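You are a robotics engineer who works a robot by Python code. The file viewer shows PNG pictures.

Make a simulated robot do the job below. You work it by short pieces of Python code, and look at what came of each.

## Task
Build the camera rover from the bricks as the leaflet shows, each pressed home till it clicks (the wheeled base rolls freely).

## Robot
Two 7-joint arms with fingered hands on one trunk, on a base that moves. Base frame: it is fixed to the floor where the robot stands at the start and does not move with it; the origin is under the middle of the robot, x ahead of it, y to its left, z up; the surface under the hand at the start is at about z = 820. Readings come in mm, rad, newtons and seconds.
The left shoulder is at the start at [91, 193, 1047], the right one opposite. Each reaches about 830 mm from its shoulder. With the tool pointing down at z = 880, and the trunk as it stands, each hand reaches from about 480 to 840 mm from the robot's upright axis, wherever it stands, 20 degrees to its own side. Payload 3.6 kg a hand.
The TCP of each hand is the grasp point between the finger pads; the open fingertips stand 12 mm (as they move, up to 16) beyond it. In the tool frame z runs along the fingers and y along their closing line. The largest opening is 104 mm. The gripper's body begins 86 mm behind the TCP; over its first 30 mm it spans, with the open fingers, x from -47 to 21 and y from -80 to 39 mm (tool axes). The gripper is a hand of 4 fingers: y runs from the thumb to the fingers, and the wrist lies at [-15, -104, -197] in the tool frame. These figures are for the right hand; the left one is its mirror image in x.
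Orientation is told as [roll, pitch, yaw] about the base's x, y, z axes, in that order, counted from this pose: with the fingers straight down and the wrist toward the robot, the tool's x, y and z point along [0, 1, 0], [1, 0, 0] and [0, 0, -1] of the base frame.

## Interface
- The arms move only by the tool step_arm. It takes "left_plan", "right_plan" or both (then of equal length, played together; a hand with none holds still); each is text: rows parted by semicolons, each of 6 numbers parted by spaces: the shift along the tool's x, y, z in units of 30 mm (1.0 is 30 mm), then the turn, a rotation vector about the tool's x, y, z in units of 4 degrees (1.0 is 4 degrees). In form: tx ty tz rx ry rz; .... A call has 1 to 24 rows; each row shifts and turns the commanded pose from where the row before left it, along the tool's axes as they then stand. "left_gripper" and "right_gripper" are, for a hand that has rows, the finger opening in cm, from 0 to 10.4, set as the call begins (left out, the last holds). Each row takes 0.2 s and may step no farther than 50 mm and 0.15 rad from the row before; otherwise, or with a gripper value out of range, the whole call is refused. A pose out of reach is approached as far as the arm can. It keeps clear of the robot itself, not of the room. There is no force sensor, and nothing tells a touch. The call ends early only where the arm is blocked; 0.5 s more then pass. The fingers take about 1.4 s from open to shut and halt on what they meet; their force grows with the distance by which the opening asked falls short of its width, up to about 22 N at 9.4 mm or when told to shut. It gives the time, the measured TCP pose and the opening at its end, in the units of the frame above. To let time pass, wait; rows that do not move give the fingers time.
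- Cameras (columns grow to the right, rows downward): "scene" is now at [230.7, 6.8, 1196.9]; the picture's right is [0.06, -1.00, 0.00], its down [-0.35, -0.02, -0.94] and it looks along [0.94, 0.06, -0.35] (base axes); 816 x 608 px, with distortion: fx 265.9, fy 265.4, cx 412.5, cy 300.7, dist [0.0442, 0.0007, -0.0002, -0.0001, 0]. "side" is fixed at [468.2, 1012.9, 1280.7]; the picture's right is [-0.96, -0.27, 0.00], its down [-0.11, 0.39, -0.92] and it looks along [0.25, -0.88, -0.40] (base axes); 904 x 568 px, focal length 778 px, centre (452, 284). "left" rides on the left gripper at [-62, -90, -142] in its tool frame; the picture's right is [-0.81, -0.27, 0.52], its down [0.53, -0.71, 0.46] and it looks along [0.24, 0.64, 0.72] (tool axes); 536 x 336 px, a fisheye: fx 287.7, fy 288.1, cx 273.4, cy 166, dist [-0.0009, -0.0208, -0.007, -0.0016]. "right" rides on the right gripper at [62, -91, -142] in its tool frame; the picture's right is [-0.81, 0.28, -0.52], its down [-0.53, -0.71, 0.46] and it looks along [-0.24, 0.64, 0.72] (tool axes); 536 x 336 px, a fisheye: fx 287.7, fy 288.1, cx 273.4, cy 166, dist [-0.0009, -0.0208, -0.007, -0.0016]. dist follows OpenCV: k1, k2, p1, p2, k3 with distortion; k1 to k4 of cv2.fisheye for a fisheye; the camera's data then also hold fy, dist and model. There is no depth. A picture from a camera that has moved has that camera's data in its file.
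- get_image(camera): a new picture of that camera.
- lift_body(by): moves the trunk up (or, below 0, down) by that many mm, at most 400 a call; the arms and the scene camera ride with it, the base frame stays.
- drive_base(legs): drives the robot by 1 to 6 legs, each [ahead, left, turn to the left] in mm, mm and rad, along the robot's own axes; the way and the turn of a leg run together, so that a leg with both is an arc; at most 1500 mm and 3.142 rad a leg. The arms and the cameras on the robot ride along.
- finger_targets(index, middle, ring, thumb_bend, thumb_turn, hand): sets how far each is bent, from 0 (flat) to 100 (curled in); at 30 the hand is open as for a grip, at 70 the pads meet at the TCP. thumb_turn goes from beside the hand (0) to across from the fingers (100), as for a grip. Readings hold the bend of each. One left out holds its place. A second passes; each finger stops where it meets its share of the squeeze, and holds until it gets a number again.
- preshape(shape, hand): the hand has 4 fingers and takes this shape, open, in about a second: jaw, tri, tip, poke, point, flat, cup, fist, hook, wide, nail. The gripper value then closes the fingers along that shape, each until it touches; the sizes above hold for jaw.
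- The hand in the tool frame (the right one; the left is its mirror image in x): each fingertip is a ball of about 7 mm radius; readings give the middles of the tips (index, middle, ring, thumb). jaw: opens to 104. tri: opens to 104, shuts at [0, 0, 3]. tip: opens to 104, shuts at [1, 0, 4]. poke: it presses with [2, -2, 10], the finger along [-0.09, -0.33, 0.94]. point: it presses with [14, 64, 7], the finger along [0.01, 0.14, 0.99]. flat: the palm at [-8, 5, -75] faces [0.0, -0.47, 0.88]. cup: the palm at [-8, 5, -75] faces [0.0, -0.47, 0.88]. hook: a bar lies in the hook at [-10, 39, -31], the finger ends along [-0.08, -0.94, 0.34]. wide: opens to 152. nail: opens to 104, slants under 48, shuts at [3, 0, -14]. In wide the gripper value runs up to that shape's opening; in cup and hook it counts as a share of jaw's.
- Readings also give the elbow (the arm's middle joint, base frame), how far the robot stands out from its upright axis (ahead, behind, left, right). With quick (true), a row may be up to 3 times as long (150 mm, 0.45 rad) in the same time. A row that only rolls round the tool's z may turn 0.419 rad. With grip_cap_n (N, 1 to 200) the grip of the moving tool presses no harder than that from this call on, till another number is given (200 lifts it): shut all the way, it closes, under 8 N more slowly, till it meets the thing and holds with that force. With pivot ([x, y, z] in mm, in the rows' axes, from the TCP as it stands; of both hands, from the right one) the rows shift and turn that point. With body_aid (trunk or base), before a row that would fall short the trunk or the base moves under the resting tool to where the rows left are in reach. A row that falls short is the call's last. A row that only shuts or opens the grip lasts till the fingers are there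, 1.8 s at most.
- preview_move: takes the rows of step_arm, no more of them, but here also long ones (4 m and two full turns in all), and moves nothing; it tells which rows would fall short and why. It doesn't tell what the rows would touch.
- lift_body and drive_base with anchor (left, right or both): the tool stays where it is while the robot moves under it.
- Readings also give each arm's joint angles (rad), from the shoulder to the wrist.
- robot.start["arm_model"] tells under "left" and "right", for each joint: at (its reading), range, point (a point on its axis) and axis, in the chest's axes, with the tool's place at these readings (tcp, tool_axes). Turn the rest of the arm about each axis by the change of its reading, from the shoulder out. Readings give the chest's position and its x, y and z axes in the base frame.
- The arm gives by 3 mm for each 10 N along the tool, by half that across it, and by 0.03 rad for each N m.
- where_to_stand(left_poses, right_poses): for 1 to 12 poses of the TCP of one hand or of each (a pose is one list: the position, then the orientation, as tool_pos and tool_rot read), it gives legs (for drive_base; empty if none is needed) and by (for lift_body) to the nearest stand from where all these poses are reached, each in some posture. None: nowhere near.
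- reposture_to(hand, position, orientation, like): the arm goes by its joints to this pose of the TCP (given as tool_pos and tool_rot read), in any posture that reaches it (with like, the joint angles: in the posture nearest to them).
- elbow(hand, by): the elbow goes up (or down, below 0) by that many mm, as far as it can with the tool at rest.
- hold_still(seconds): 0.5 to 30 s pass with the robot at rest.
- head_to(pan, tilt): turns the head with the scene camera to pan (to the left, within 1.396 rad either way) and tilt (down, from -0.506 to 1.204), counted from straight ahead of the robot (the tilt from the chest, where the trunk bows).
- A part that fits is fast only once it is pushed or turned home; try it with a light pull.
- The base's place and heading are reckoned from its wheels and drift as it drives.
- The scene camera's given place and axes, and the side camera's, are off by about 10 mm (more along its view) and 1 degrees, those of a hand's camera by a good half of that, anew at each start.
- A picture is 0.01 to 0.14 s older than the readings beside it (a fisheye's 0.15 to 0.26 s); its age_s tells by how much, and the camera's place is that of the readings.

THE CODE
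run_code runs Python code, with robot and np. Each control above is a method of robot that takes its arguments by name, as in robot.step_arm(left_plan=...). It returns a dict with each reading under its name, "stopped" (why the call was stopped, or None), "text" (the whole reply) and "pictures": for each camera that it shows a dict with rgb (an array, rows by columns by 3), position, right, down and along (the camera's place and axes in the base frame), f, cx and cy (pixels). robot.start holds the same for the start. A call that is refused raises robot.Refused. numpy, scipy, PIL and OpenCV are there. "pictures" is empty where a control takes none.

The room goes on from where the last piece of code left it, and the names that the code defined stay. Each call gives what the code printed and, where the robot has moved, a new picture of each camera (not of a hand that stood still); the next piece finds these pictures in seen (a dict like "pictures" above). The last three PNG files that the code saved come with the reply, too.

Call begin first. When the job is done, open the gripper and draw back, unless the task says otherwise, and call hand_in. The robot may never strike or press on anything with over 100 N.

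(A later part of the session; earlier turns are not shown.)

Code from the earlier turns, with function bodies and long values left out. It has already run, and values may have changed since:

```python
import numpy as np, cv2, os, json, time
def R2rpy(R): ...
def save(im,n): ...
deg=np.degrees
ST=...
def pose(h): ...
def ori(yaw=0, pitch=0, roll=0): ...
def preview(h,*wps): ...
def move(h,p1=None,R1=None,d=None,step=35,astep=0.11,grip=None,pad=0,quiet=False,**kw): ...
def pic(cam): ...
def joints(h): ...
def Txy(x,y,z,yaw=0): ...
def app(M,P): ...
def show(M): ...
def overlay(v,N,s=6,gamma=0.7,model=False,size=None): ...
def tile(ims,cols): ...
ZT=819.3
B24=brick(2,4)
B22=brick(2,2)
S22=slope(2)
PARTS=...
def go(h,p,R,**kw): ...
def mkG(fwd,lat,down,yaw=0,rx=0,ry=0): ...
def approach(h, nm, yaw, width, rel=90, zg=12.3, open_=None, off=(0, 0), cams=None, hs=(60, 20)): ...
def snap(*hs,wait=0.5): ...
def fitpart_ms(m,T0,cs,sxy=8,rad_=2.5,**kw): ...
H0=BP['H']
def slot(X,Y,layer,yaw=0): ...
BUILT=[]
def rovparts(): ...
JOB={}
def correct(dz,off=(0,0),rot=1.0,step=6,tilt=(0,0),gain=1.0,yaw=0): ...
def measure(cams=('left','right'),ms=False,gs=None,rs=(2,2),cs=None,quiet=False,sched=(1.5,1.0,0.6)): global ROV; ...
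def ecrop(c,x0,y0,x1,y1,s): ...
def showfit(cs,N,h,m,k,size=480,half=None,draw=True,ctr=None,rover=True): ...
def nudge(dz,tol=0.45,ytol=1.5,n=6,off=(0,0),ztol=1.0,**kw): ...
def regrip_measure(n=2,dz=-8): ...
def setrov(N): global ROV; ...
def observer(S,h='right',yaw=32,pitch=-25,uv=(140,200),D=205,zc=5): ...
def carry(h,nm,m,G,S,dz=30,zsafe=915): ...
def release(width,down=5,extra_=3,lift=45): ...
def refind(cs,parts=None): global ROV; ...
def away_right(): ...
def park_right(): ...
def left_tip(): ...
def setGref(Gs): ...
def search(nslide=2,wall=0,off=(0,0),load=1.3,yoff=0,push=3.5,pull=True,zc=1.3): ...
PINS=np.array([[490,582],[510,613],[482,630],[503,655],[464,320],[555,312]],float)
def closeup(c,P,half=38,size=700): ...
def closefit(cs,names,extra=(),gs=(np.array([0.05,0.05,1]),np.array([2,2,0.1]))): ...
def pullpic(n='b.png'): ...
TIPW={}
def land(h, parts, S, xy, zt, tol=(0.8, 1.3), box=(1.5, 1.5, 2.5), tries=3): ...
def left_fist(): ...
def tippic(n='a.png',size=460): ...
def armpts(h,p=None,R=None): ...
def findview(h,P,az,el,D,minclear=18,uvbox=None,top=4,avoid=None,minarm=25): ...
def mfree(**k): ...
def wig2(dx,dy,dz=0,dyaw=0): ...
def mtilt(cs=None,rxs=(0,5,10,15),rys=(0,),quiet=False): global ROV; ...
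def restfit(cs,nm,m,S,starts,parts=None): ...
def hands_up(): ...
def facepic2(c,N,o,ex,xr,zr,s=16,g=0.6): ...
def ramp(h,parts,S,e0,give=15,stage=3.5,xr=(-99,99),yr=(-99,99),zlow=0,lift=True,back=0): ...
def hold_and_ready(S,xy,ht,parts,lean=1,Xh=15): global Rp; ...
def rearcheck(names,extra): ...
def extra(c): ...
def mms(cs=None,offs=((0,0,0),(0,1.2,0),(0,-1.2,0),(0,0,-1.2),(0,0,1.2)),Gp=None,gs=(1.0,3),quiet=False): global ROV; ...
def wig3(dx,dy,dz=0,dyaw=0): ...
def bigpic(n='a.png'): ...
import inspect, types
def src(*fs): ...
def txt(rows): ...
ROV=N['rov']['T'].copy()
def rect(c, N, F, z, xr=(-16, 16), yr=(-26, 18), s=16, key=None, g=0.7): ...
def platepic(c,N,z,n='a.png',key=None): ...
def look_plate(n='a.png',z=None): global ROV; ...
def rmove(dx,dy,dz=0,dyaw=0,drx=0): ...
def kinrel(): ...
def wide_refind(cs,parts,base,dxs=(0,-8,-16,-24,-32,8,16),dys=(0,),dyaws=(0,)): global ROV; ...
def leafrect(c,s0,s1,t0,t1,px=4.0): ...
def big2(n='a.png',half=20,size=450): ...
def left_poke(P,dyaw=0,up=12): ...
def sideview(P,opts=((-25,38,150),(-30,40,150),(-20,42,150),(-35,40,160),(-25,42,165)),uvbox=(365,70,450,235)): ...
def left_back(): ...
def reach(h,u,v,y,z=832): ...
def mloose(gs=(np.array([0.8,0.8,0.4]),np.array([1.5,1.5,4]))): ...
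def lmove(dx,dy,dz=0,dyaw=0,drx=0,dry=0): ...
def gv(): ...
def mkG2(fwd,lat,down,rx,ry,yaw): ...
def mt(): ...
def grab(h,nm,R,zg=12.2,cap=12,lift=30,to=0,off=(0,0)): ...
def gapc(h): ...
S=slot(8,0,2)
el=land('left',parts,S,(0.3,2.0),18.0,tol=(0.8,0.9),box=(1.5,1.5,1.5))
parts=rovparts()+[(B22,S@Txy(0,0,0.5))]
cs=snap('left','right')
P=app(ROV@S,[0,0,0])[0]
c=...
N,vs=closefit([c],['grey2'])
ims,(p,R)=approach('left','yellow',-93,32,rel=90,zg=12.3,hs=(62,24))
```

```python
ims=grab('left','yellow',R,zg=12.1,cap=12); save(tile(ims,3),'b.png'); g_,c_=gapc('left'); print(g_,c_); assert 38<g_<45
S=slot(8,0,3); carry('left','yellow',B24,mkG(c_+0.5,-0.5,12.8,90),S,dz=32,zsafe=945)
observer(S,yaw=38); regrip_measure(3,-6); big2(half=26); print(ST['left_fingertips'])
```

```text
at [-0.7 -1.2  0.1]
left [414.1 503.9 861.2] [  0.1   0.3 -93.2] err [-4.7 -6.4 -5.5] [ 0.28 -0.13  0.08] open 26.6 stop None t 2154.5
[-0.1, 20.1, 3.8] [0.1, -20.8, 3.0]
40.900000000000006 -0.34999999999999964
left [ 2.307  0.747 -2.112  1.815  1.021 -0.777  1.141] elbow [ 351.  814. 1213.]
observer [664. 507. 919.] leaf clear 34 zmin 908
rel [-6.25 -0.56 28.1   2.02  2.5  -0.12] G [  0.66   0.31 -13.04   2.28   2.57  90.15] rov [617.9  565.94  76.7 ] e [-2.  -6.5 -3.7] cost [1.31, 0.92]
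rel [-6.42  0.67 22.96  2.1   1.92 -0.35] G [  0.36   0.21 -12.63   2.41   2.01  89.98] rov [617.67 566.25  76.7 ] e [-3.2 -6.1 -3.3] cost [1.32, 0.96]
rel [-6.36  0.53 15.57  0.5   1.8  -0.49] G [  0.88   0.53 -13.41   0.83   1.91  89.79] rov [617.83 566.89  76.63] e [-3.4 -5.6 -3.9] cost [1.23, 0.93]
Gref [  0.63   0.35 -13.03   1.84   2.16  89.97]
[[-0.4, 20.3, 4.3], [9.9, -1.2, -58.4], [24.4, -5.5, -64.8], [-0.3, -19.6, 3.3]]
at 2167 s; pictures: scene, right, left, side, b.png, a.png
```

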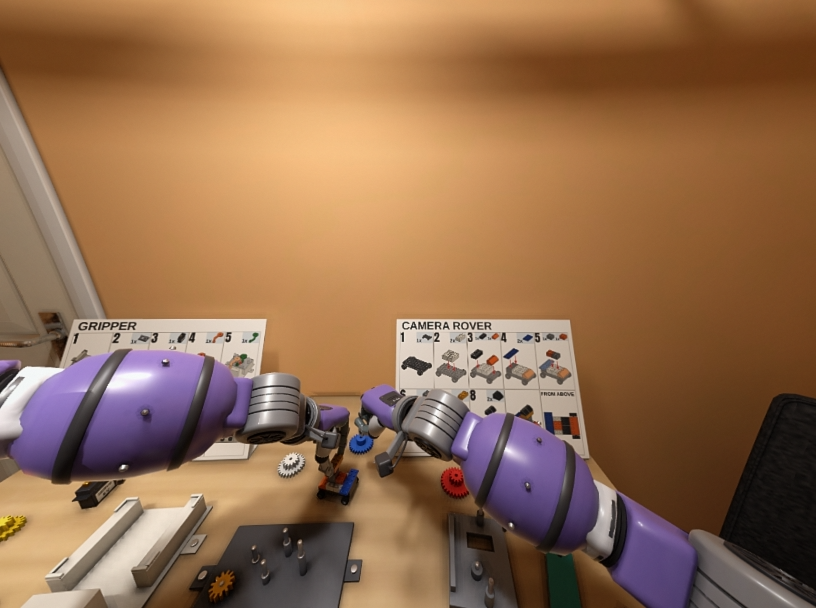

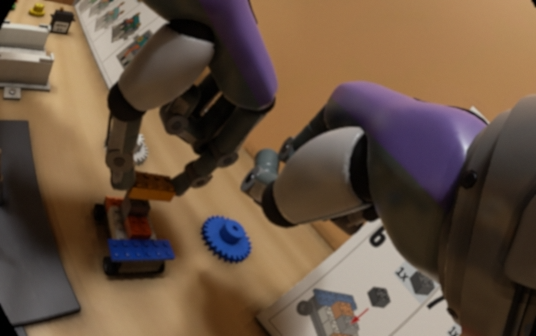

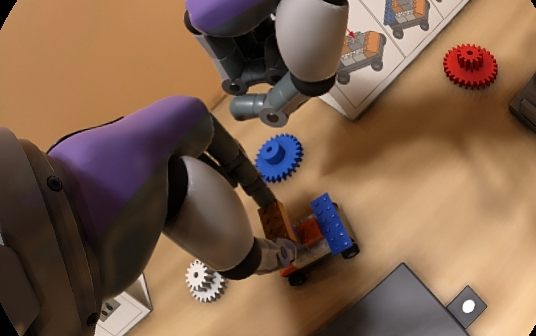

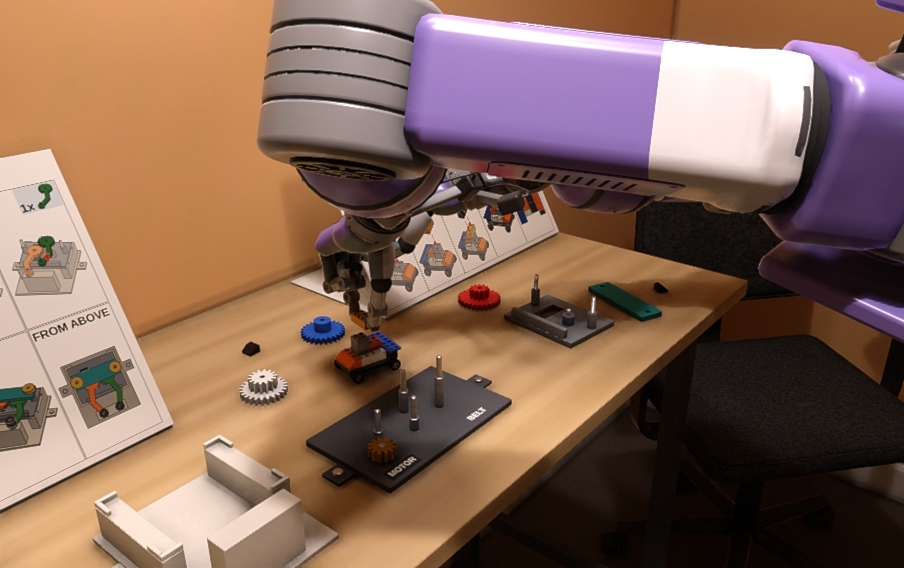

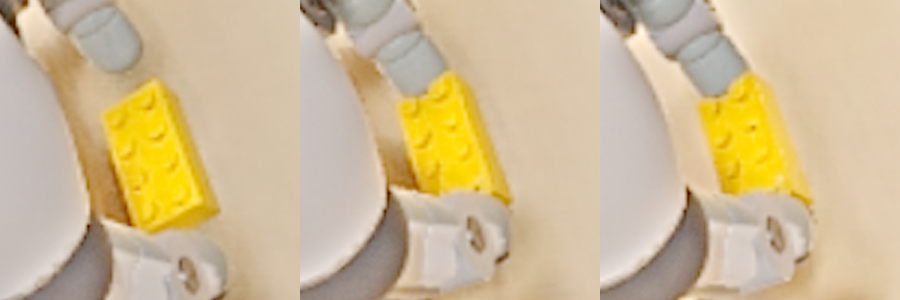

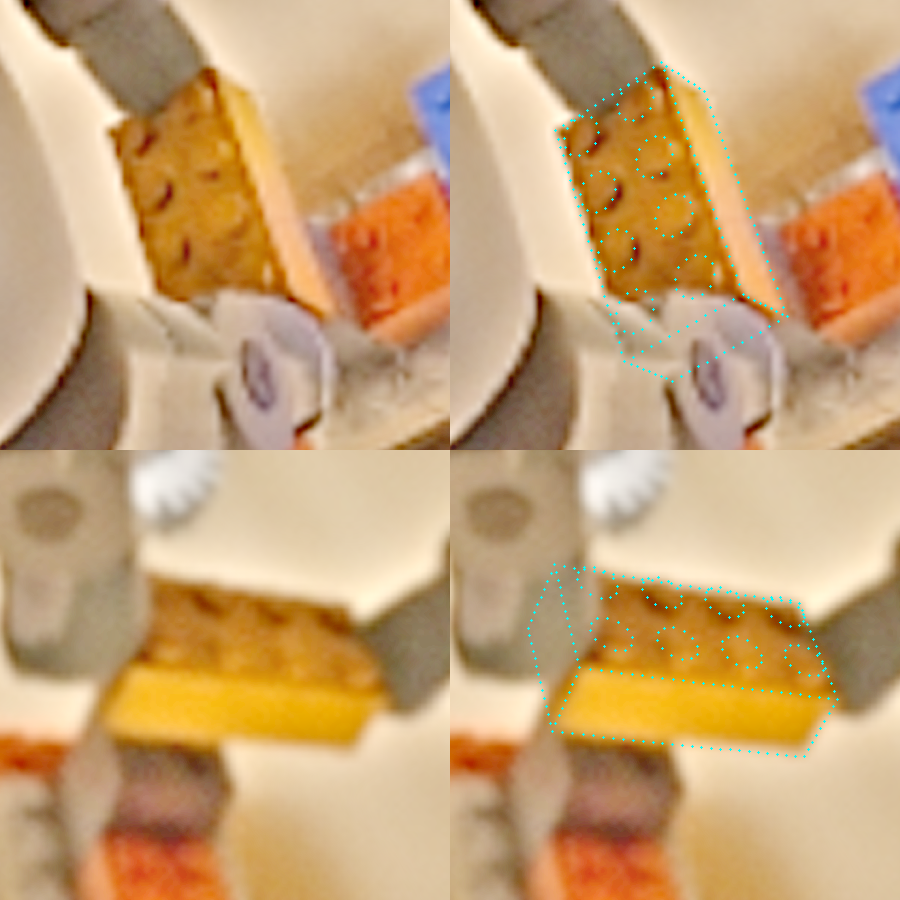

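```python
correct(10,rot=0.6); measure(gs=(1.0,2)); correct(5.5,rot=0.5); measure(gs=(1.0,2)); setGref(JOB['Gs'][-4:])
correct(3.6,rot=0.5); measure(); ok=nudge(3.3,tol=0.45,n=2); print(ok); big2('c.png',half=26)
ok=search(wall=0,push=3.5); print('caught',ok); pullpic()
cs,N=JOB['pushed']; save(tile([showfit(cs,N,'left',B24,k,420,draw=d,half=26,rover=False) for k in range(2) for d in(False,True)],4),'a.png')
```

```text
rel [ 1.16  0.47  9.61  1.46  0.22 -0.14] G [  1.06   0.67 -13.52   1.96   1.49  90.1 ] rov [617.79 566.78  76.58] e [-3.9 -4.6 -4.2] cost [1.34, 1.02]
rel [ 0.18 -0.08  5.36  0.31 -0.17  0.06] G [  1.13   0.79 -13.71   1.33   1.23  89.94] rov [618.25 566.66  76.61] e [-3.3 -4.7 -4.2] cost [1.36, 0.99]
Gref [  0.86   0.55 -13.32   1.63   1.66  89.95]
rel [0.01 1.11 3.45 0.54 0.25 0.05] G [  0.91   0.72 -13.57   1.56   1.64  89.89] rov [617.41 566.34  76.56] e [-5.  -4.8 -4.5] cost [1.37, 1.0]
rel [ 0.99 -0.54  3.66  0.82  0.25 -1.64] G [  1.     1.26 -13.41   1.72   1.64  88.23] rov [617.41 566.2   76.63] e [-4.2 -4.6 -4.4] cost [1.38, 1.0]
rel [ 0.11 -0.99  3.8   0.36  0.28 -1.08] G [  0.99   1.38 -13.54   1.7    1.62  87.98] rov [617.82 566.15  76.67] e [-3.1 -5.1 -4.2] cost [1.36, 1.01]
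False
   hover [-0.63 -0.82  3.72  0.32  0.37  0.59]
   wig [ 0.6  0.8  0.  -0.3] -> xy [ 1.04 -0.98] z 3.57 yaw 0.24 rov [617.62 566.27  76.72] give -4.4
   wig [ 0.   0.  -3.6  0. ] -> xy [ 0.24 -0.14] z 1.72 yaw 0.17 rov [617.59 564.91  76.78] give -2.9
   wig [0.  0.8 0.  0. ] -> xy [ 0.26 -0.18] z 1.72 yaw 0.14 rov [617.66 564.88  76.79] give -2.9
   wig [0.  0.8 0.  0. ] -> xy [ 0.23 -0.  ] z 1.72 yaw 0.17 rov [617.96 565.87  76.75] give -3.0
   wig [0 0 0 0] -> xy [ 0.2  -0.18] z 1.32 yaw -0.27 rov [617.7  566.19  76.79] give -0.2
pull: rel [-0.29  0.05  2.14  0.6   2.02 -0.08] slot raised by 0.7 rov [616.7  567.09 819.81  -0.18  -1.82  76.66]
caught False
at 2181 s; pictures: scene, left, side, c.png, b.png, a.png
```

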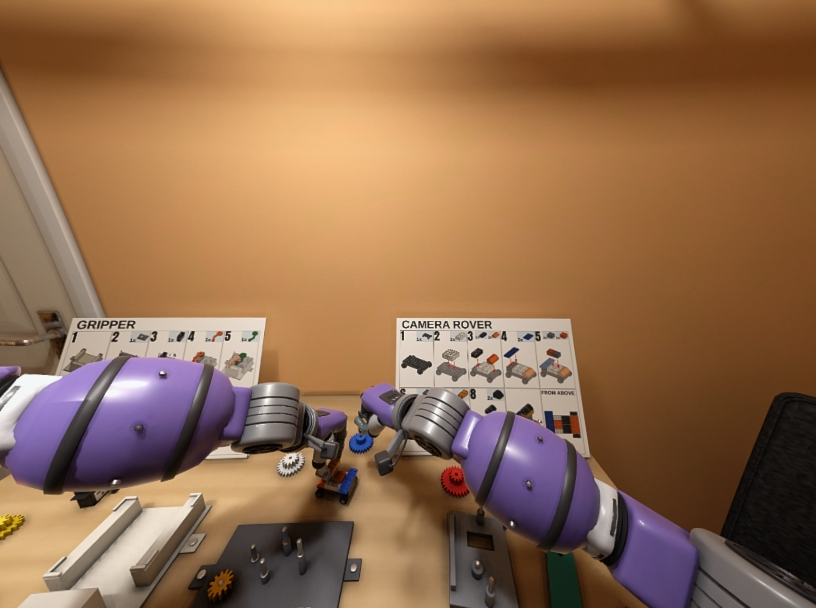

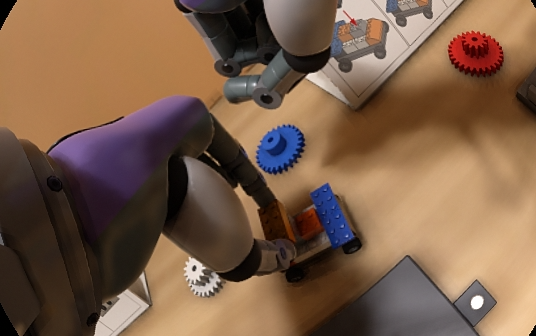

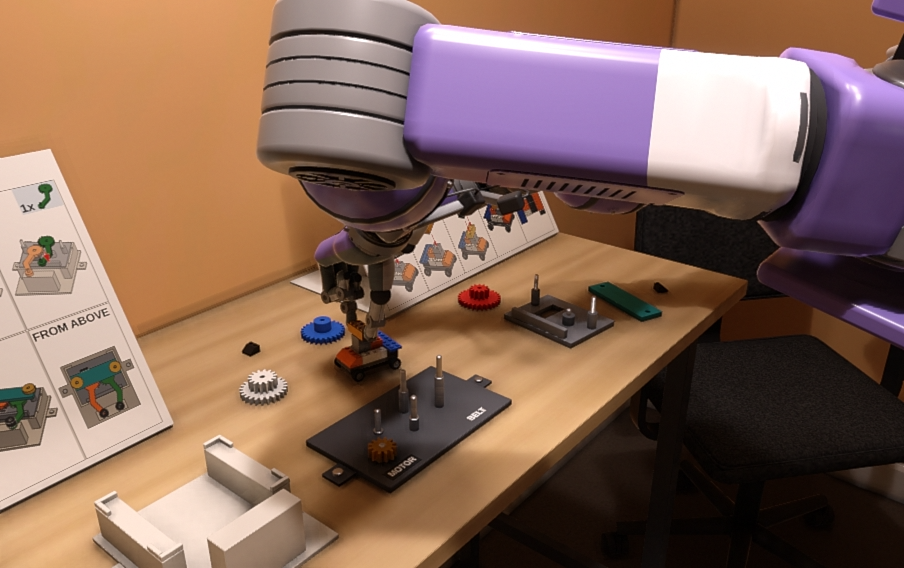

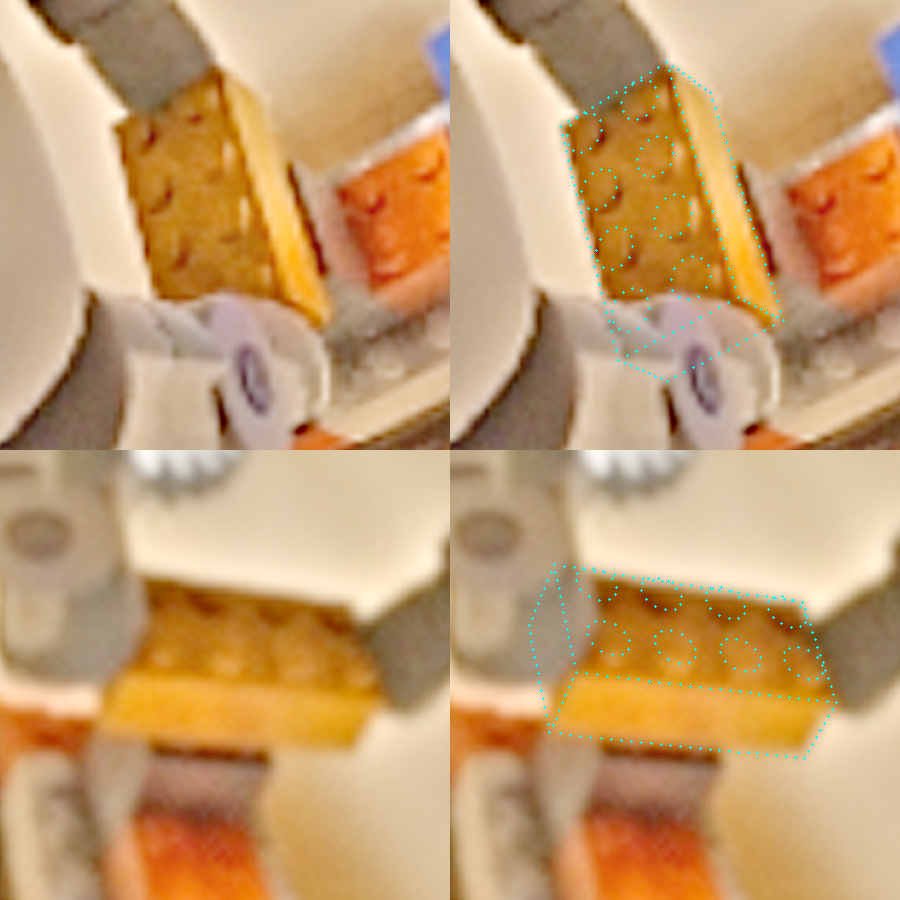

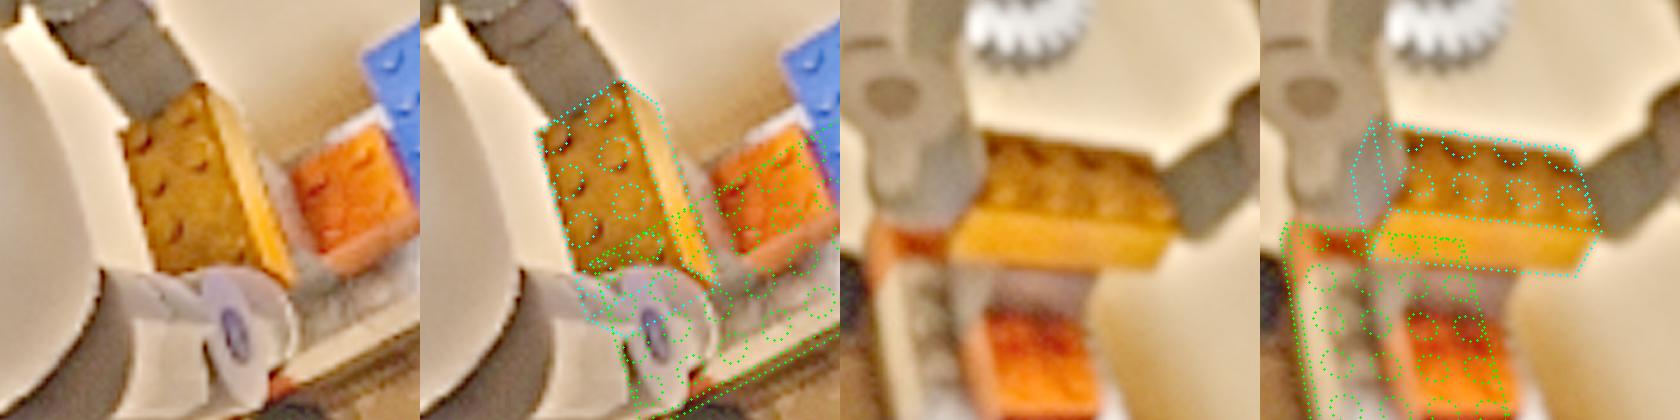

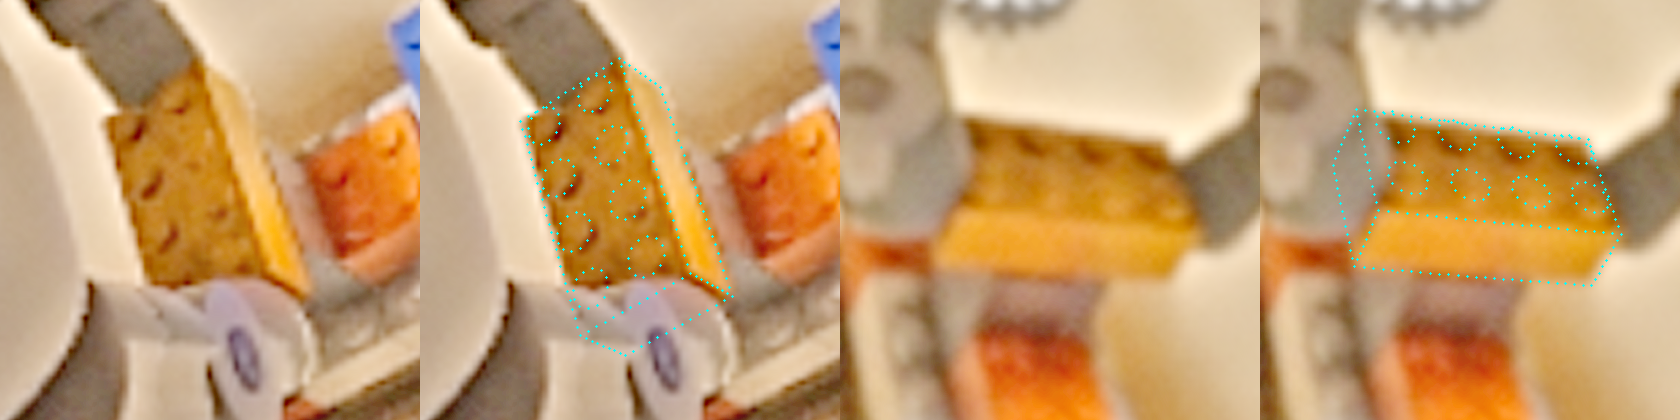

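```python
release(32,down=3.5,extra_=1)
cs=snap('left','right'); parts=rovparts()+[(B24,S@Txy(0,0,1.1))]; refind(cs,parts)
left_poke(app(ROV@S,[3,1,18.7])[0]); cs=snap('left','right')
N,vs=inspect(cs,BUILT+[('yellow',B24,S@Txy(0,0,1.1))],['yellow'],ROV,gs=(np.array([1.0,1.0,0.15]),np.array([2,2,3]))); setrov(N)
el=land('left',parts,S,(0.3,1.8),18.0,tol=(0.8,0.9),box=(1.5,1.5,1.5)); tippic('b.png')
N,vs,_=TIPW['fit']; save(tile([closeup(v.c,app(ROV@S,[0,0,8])[0],26,460) for v in vs],2),'a.png'); print(el,ST['left_fingertips'][0])
```

```text
rover [615.79 566.57  76.46] [1.06, 1.06, 1.06, 1.06, 1.33]
left [-2.3 -1.2  2.3] [ -8.3  -4.3 -40.3] [71.0, 93.0, 95.0, 100.0, 99.0]
yellow [ 0.34 -0.21  0.22  0.84  0.04  1.53] sd [0.13 0.15 0.12 0.47 0.65 0.38]
  hover [-0.1  2.5 20.3] touch [-0.4  2.5 18.3] give 0.9 [-2.6, 1.4, 3.0]
-6.0 [-2.6, 1.4, 3.0]
at 2197 s; pictures: scene, left, side, b.png, a.png
```

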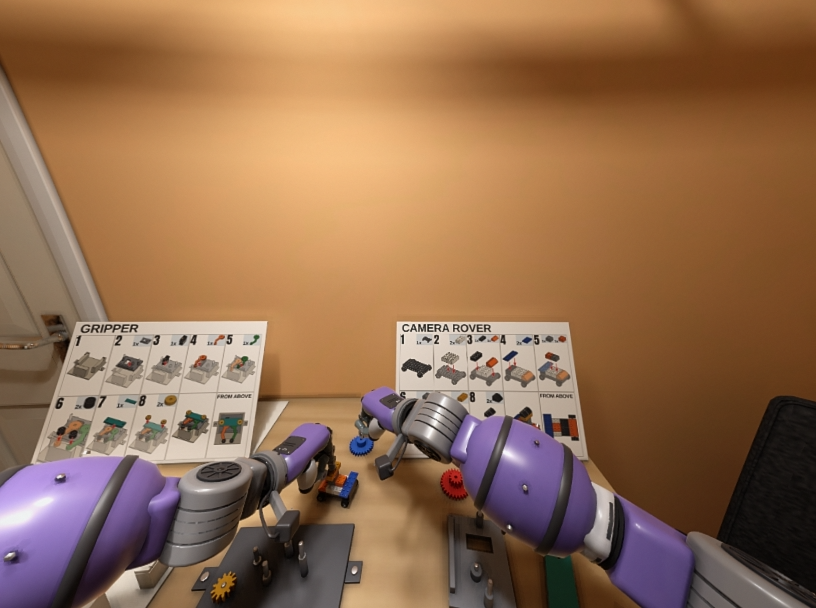

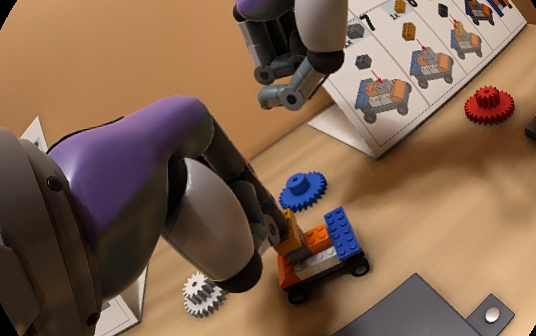

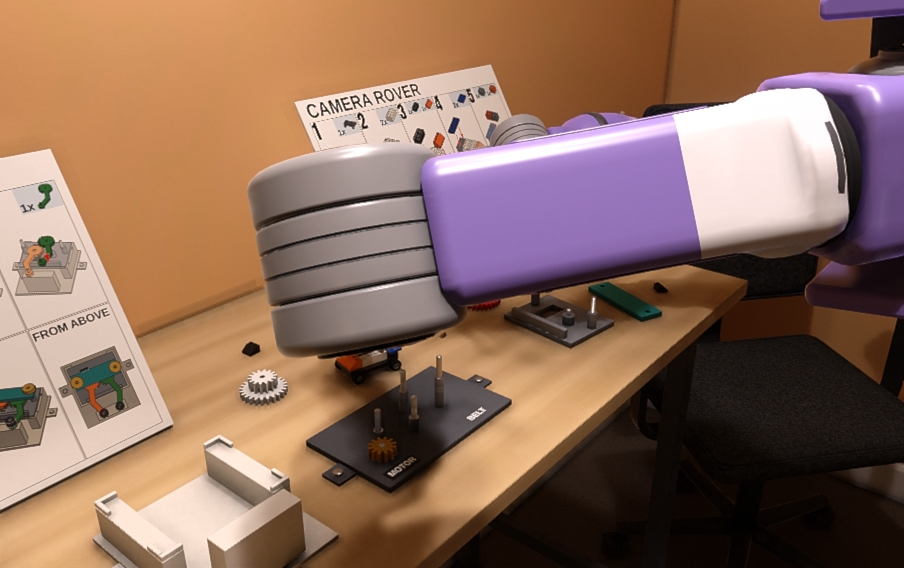

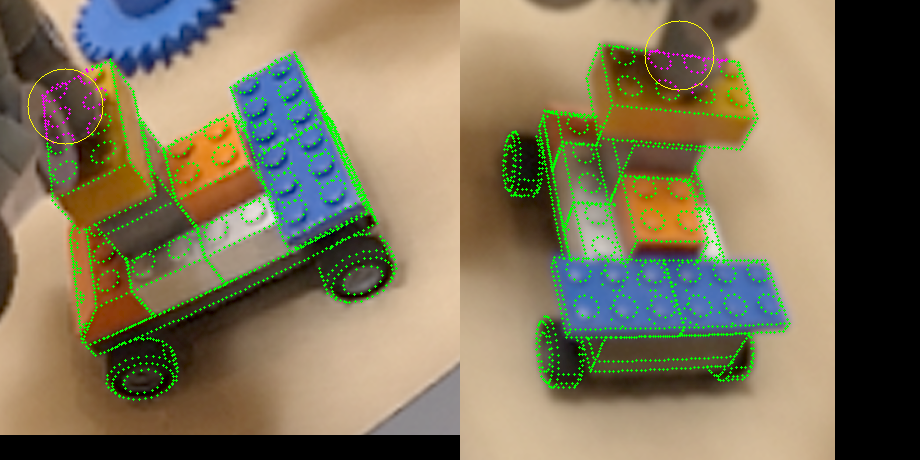

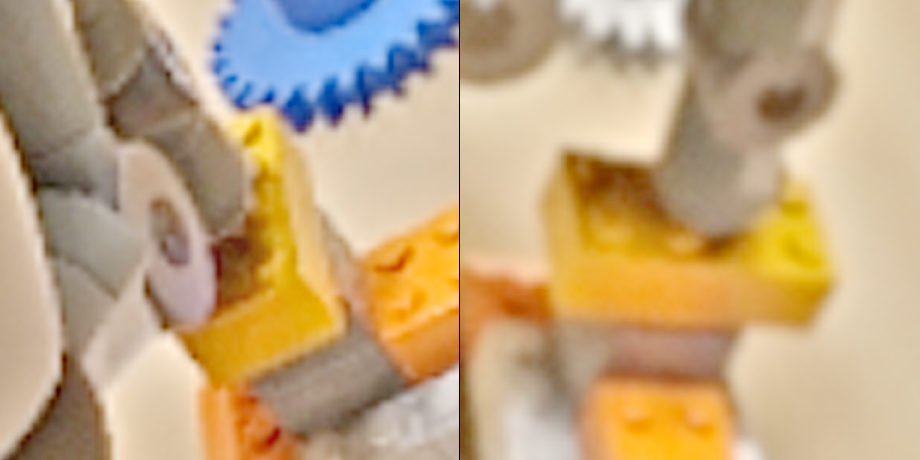

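```python
parts=rovparts()+[(B24,S@Txy(0,0,0.5))]
ims=ramp('left',parts,S,-5,give=15.5,stage=3.5,zlow=13,yr=(-3,6),xr=(-4.5,4.5)); save(tile(ims,2),'b.png')
move('left',d=[0,0,25],step=10,quiet=True); cs=snap('left','right'); wide_refind(cs,rovparts()+[(B24,S)],ROV,dxs=(0,-6,6),dys=(0,-6))
BUILT.append(('yellow',B24,S)); left_fist(); P=app(ROV@S,[0,0,-3])[0]
c=sideview(P,opts=((-60,34,155),(-55,36,160),(-50,34,155),(-45,34,155),(-40,36,155),(-30,36,155),(-35,40,160)),uvbox=(365,90,450,235)); N,vs=closefit([c],['yellow']); print(setrov(N))
save(tile([facepic2(c,N,[15.9,0,H0+28.8],[0,1,0],(-24,24),(-14,14)),closeup(c,P,30,560)],2),'a.png')
```

```text
~9 N tip [-0.3  1.5 17.4] rov [615.16 565.36  76.6 ] cost 1.36 [-2.2, 2.4, 4.2]
   ~21 N tip [ 2.4  0.1 17.8] rov [613.95 564.26  76.9 ] cost 1.36 [-5.3, -3.1, 2.1]
   ~34 N tip [-0.1  0.5 16.9] rov [614.03 564.64  76.72] cost 1.35 [-3.7, -4.2, 0.5]
   ~41 N tip [-0.1  0.9 16.5] rov [615.18 564.62  76.85] cost 1.34 [-2.8, -5.5, 0.8]
   ~51 N tip [-0.1  0.5 16.6] rov [614.98 564.4   76.87] cost 1.33 [-3.3, -5.0, 0.8]
rover [614.95 564.73 818.92  -0.    -0.    76.81] [1.08, 1.08, 1.08, 1.07, 1.08, 1.08]
-60 34 155 {'clear': 23, 'hand': 30, 'ypr': (-70, -22, 34), 'uv': [432.0, 98.0], 'mg': 0.77, 'arm': 110, 'p': [719.0, 619.0, 904.0]}
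yellow [-0.05  0.02  0.14 -0.42  0.66  0.06] sd [0.04 0.04 0.05 0.13 0.19 0.09]
[615.57 564.4  819.04  -0.05  -0.01  76.68]
at 2217 s; pictures: scene, left, side, b.png, a.png
```

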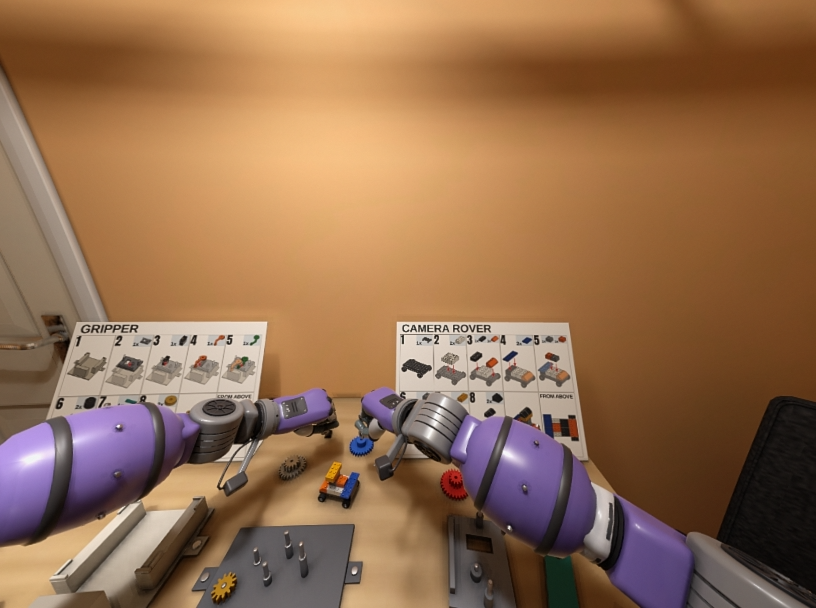

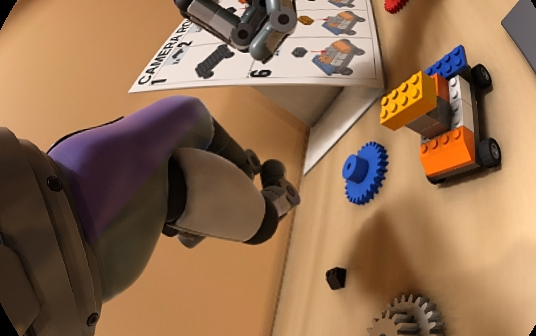

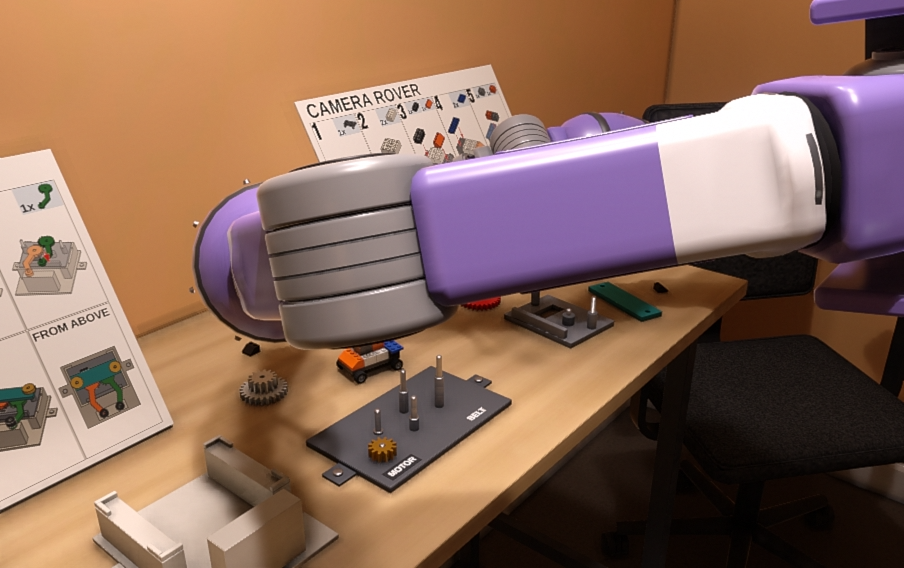

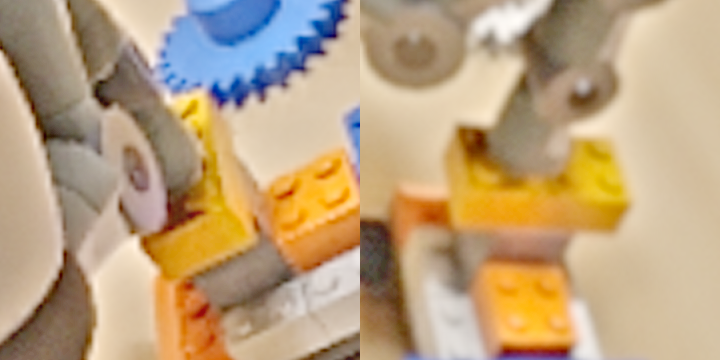

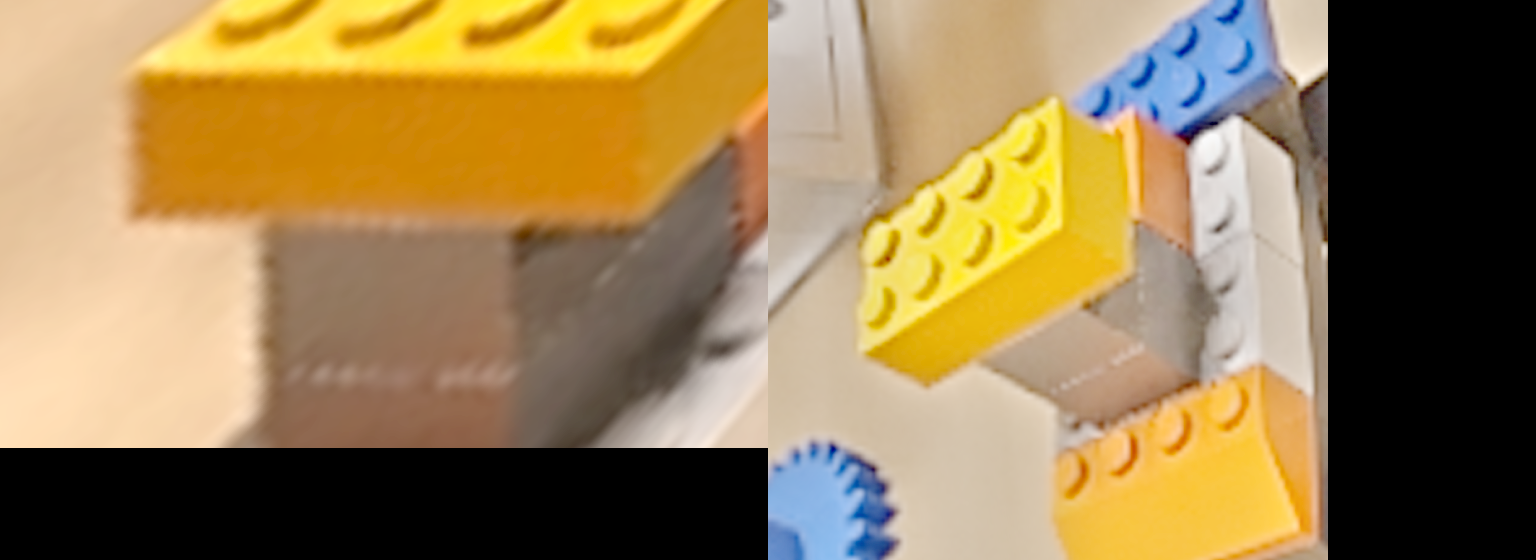

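```python
left_back(); away_right(); park_right(); go('left',[720,630,955],ori(0,-5),quiet=True); left_tip()
ims,(p,R)=approach('left','slope2',3,16,rel=90,zg=12.0,off=(0,-2.5),hs=(55,24)); print(p,deg(R2rpy(R))); joints('left'); save(tile(ims,2),'a.png')
```

```text
seen [753.26 628.68 819.3   -0.    -0.    94.36] cost 0.93 err [-3.8 -6.  -5.8]
  seen [751.5  628.06 819.3   -0.    -0.    95.48] cost 0.89 err [-4.3 -7.5 -7. ]
[756.676 632.657 837.681] [0.   0.   5.48]
left [ 2.086  0.438 -2.135  1.004  1.347 -0.637  0.932] elbow [ 398.  731. 1164.]
at 2231 s; pictures: scene, right, left, side, a.png
```

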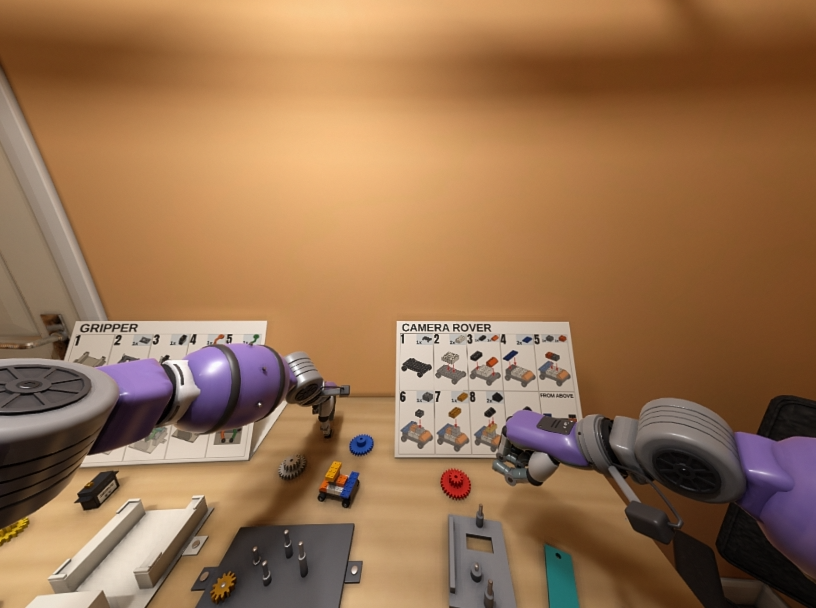

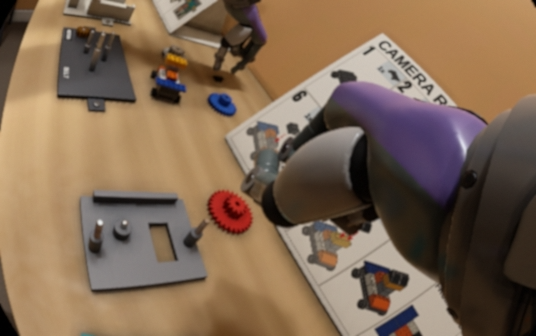

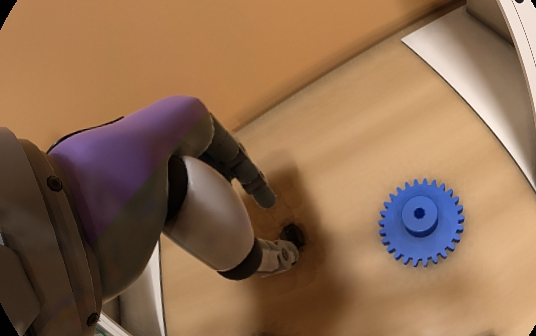

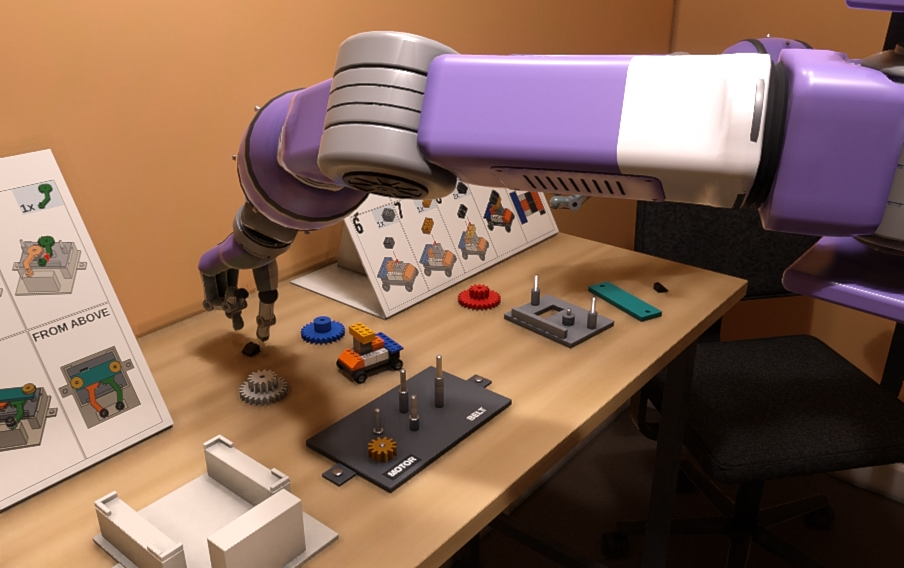

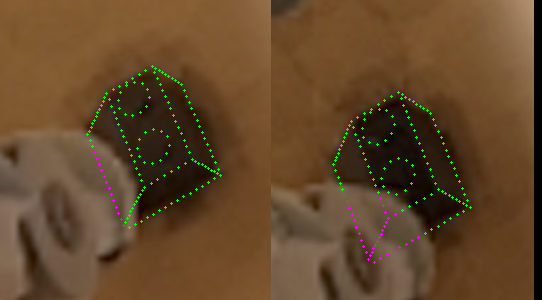

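```python
R=ori(4.6)
ims=grab('left','slope2',R,zg=11.8,cap=12,off=(0,-2.2)); save(tile(ims,3),'b.png'); g_,c_=gapc('left'); print(g_,c_); assert 22<g_<29
S=slot(8,-8,4); carry('left','slope2',S22,mkG(c_+0.5,2.0,12.6,90),S,dz=32,zsafe=945)
observer(S,yaw=38); regrip_measure(3,-6); big2(half=22); print(ST['left_fingertips'])
```

```text
at [0.8 0.1 0.6]
left [753.9 625.4 859.7] [ 0.  -0.2  4.2] err [-2.8 -7.5 -6.3] [ 0.02 -0.23 -0.36] open 15.4 stop None t 2239.8
[-1.8, 7.4, 0.8] [-1.0, -8.6, 0.7]
16.0 -0.5999999999999996
Traceback (most recent call last):
  File "code262", line 2, in <module>
    ims=grab('left','slope2',R,zg=11.8,cap=12,off=(0,-2.2)); save(tile(ims,3),'b.png'); g_,c_=gapc('left'); print(g_,c_); assert 22<g_<29
                                                                                                                                 ^^^^^^^^
AssertionError
at 2240 s; pictures: scene, left, side, b.png
```

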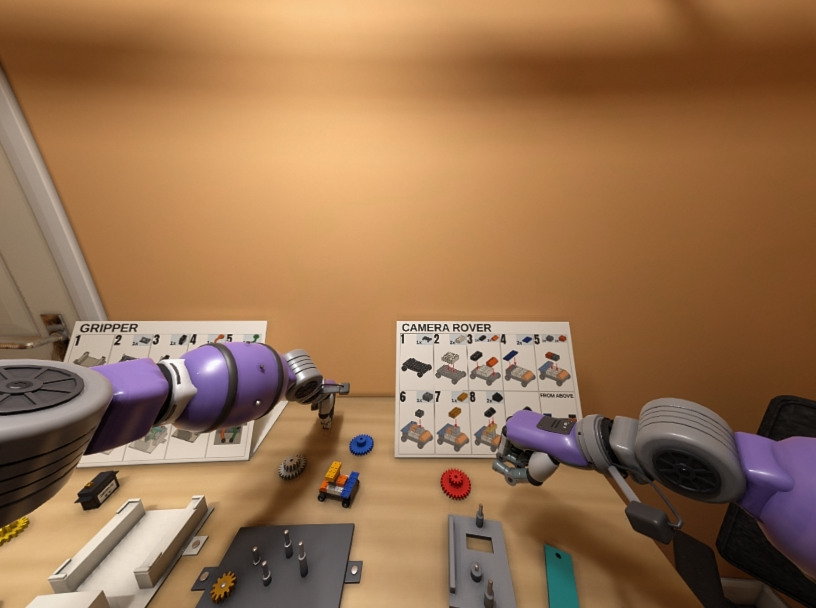

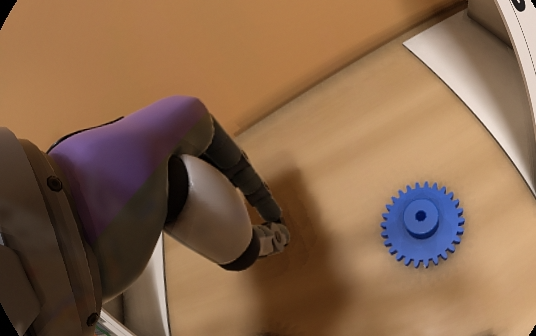

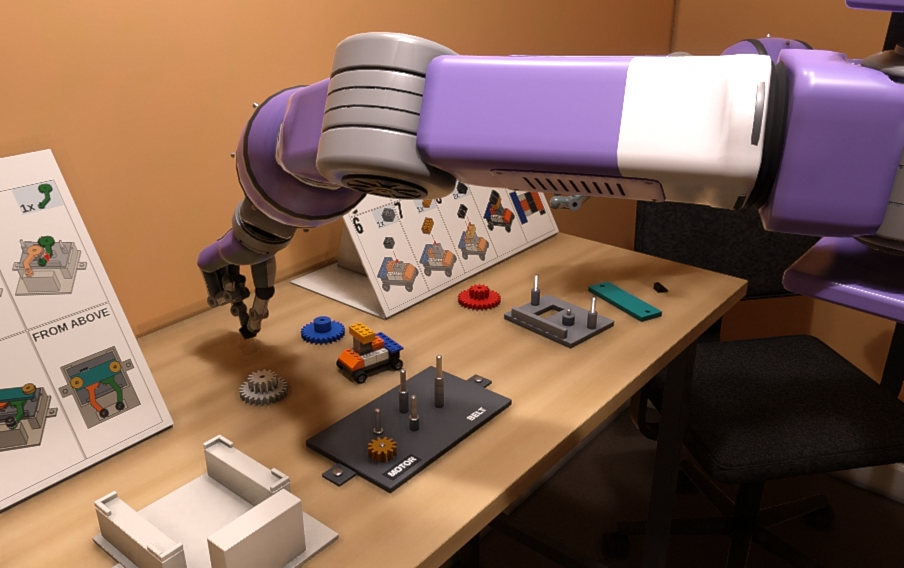

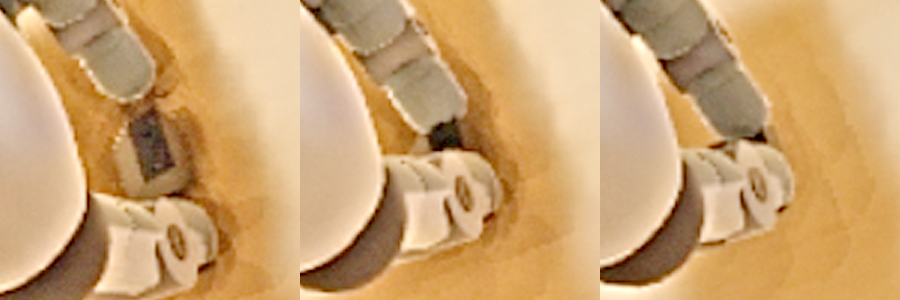

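```python
move('left',d=[0,0,ZT+17-pose('left')[0][2]],step=4,quiet=True); c0=snap('left'); sd=pic('side'); print(pose('left')[0][2]-ZT,gapc('left'))
move('left',d=[0,0,-3],step=1.5,quiet=True); c1=snap('left'); sd2=pic('side'); print(pose('left')[0][2]-ZT,gapc('left'),ST['left_fingertips'][0])
save(tile([ecrop(c_[0],225,175,325,275,3) for c_ in(c0,c1)]+[ecrop(s_,225,310,285,370,5) for s_ in(sd,sd2)],4),'a.png')
```

```text
18.300000000000068 (np.float64(16.0), np.float64(-0.5999999999999996))
18.100000000000023 (np.float64(16.9), np.float64(-0.14999999999999947)) [-1.6, 8.3, 1.3]
at 2244 s; pictures: scene, left, side, a.png
```

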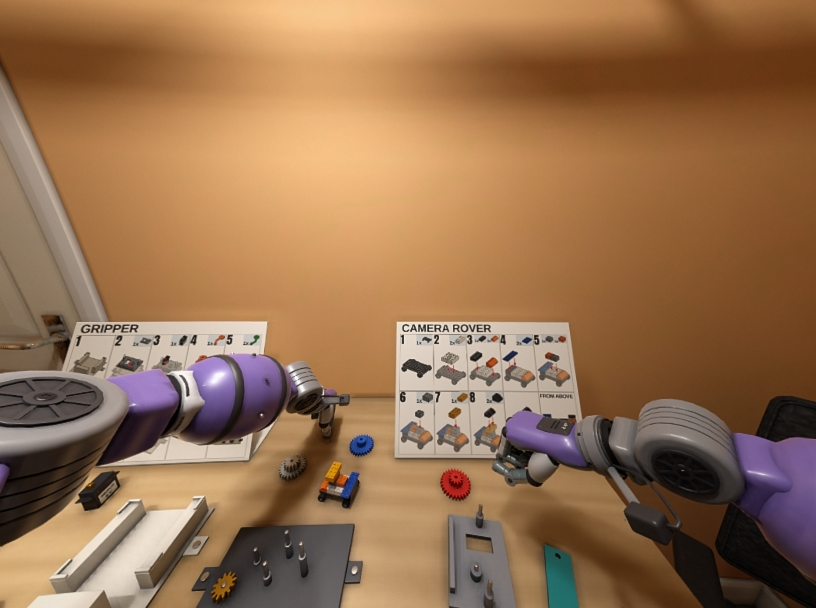

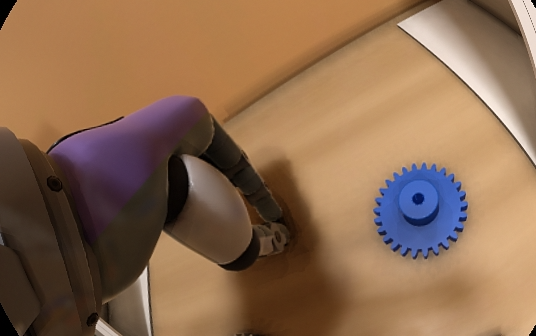

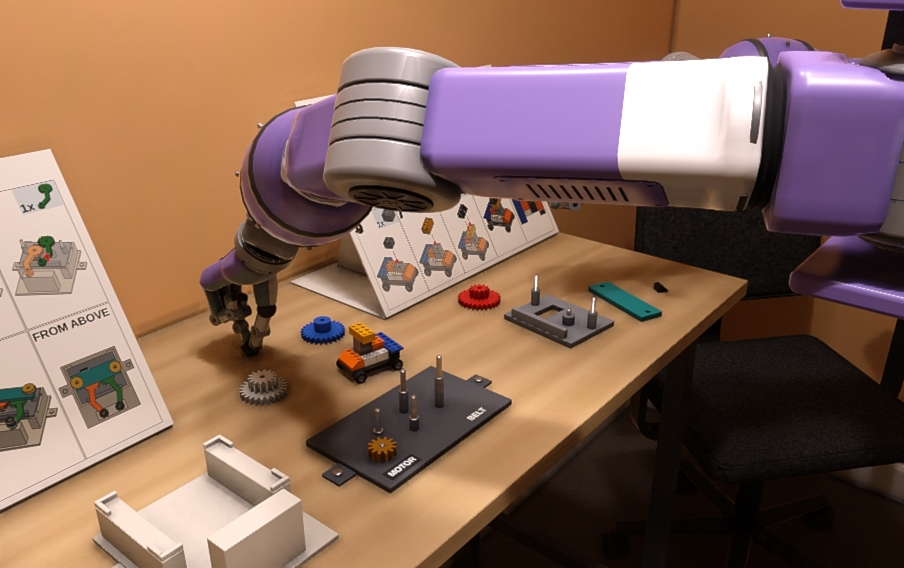

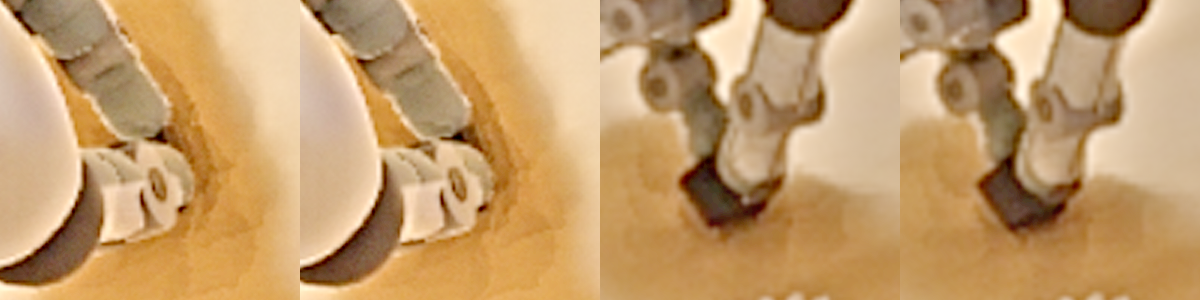

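```python
move('left',d=[0,0,1.5],step=2,quiet=True); move('left',grip=28,pad=4,quiet=True); move('left',d=[0,0,18],step=5,quiet=True); move('left',d=[-6,4,10],quiet=True)
c1=snap('left'); m,Tp=PARTS['slope2']; N,vs,cost=fitpart_ms(m,Tp,c1); print(show(N['o']['T']),cost,(N['left']['T'][:3,3]-pose('left')[0]).round(1)); PARTS['slope2']=(m,N['o']['T'].copy())
save(tile([overlay(vs[0],N,size=400,gamma=0.45),closeup(c1[0],N['o']['T'][:3,3]+[0,0,5],20,400)],2),'a.png')
```

```text
[752.29 632.1  819.3   -0.    -0.    89.46] 0.6696504950523376 [-0.  -0.  -0.4]
at 2248 s; pictures: scene, left, side, a.png
```

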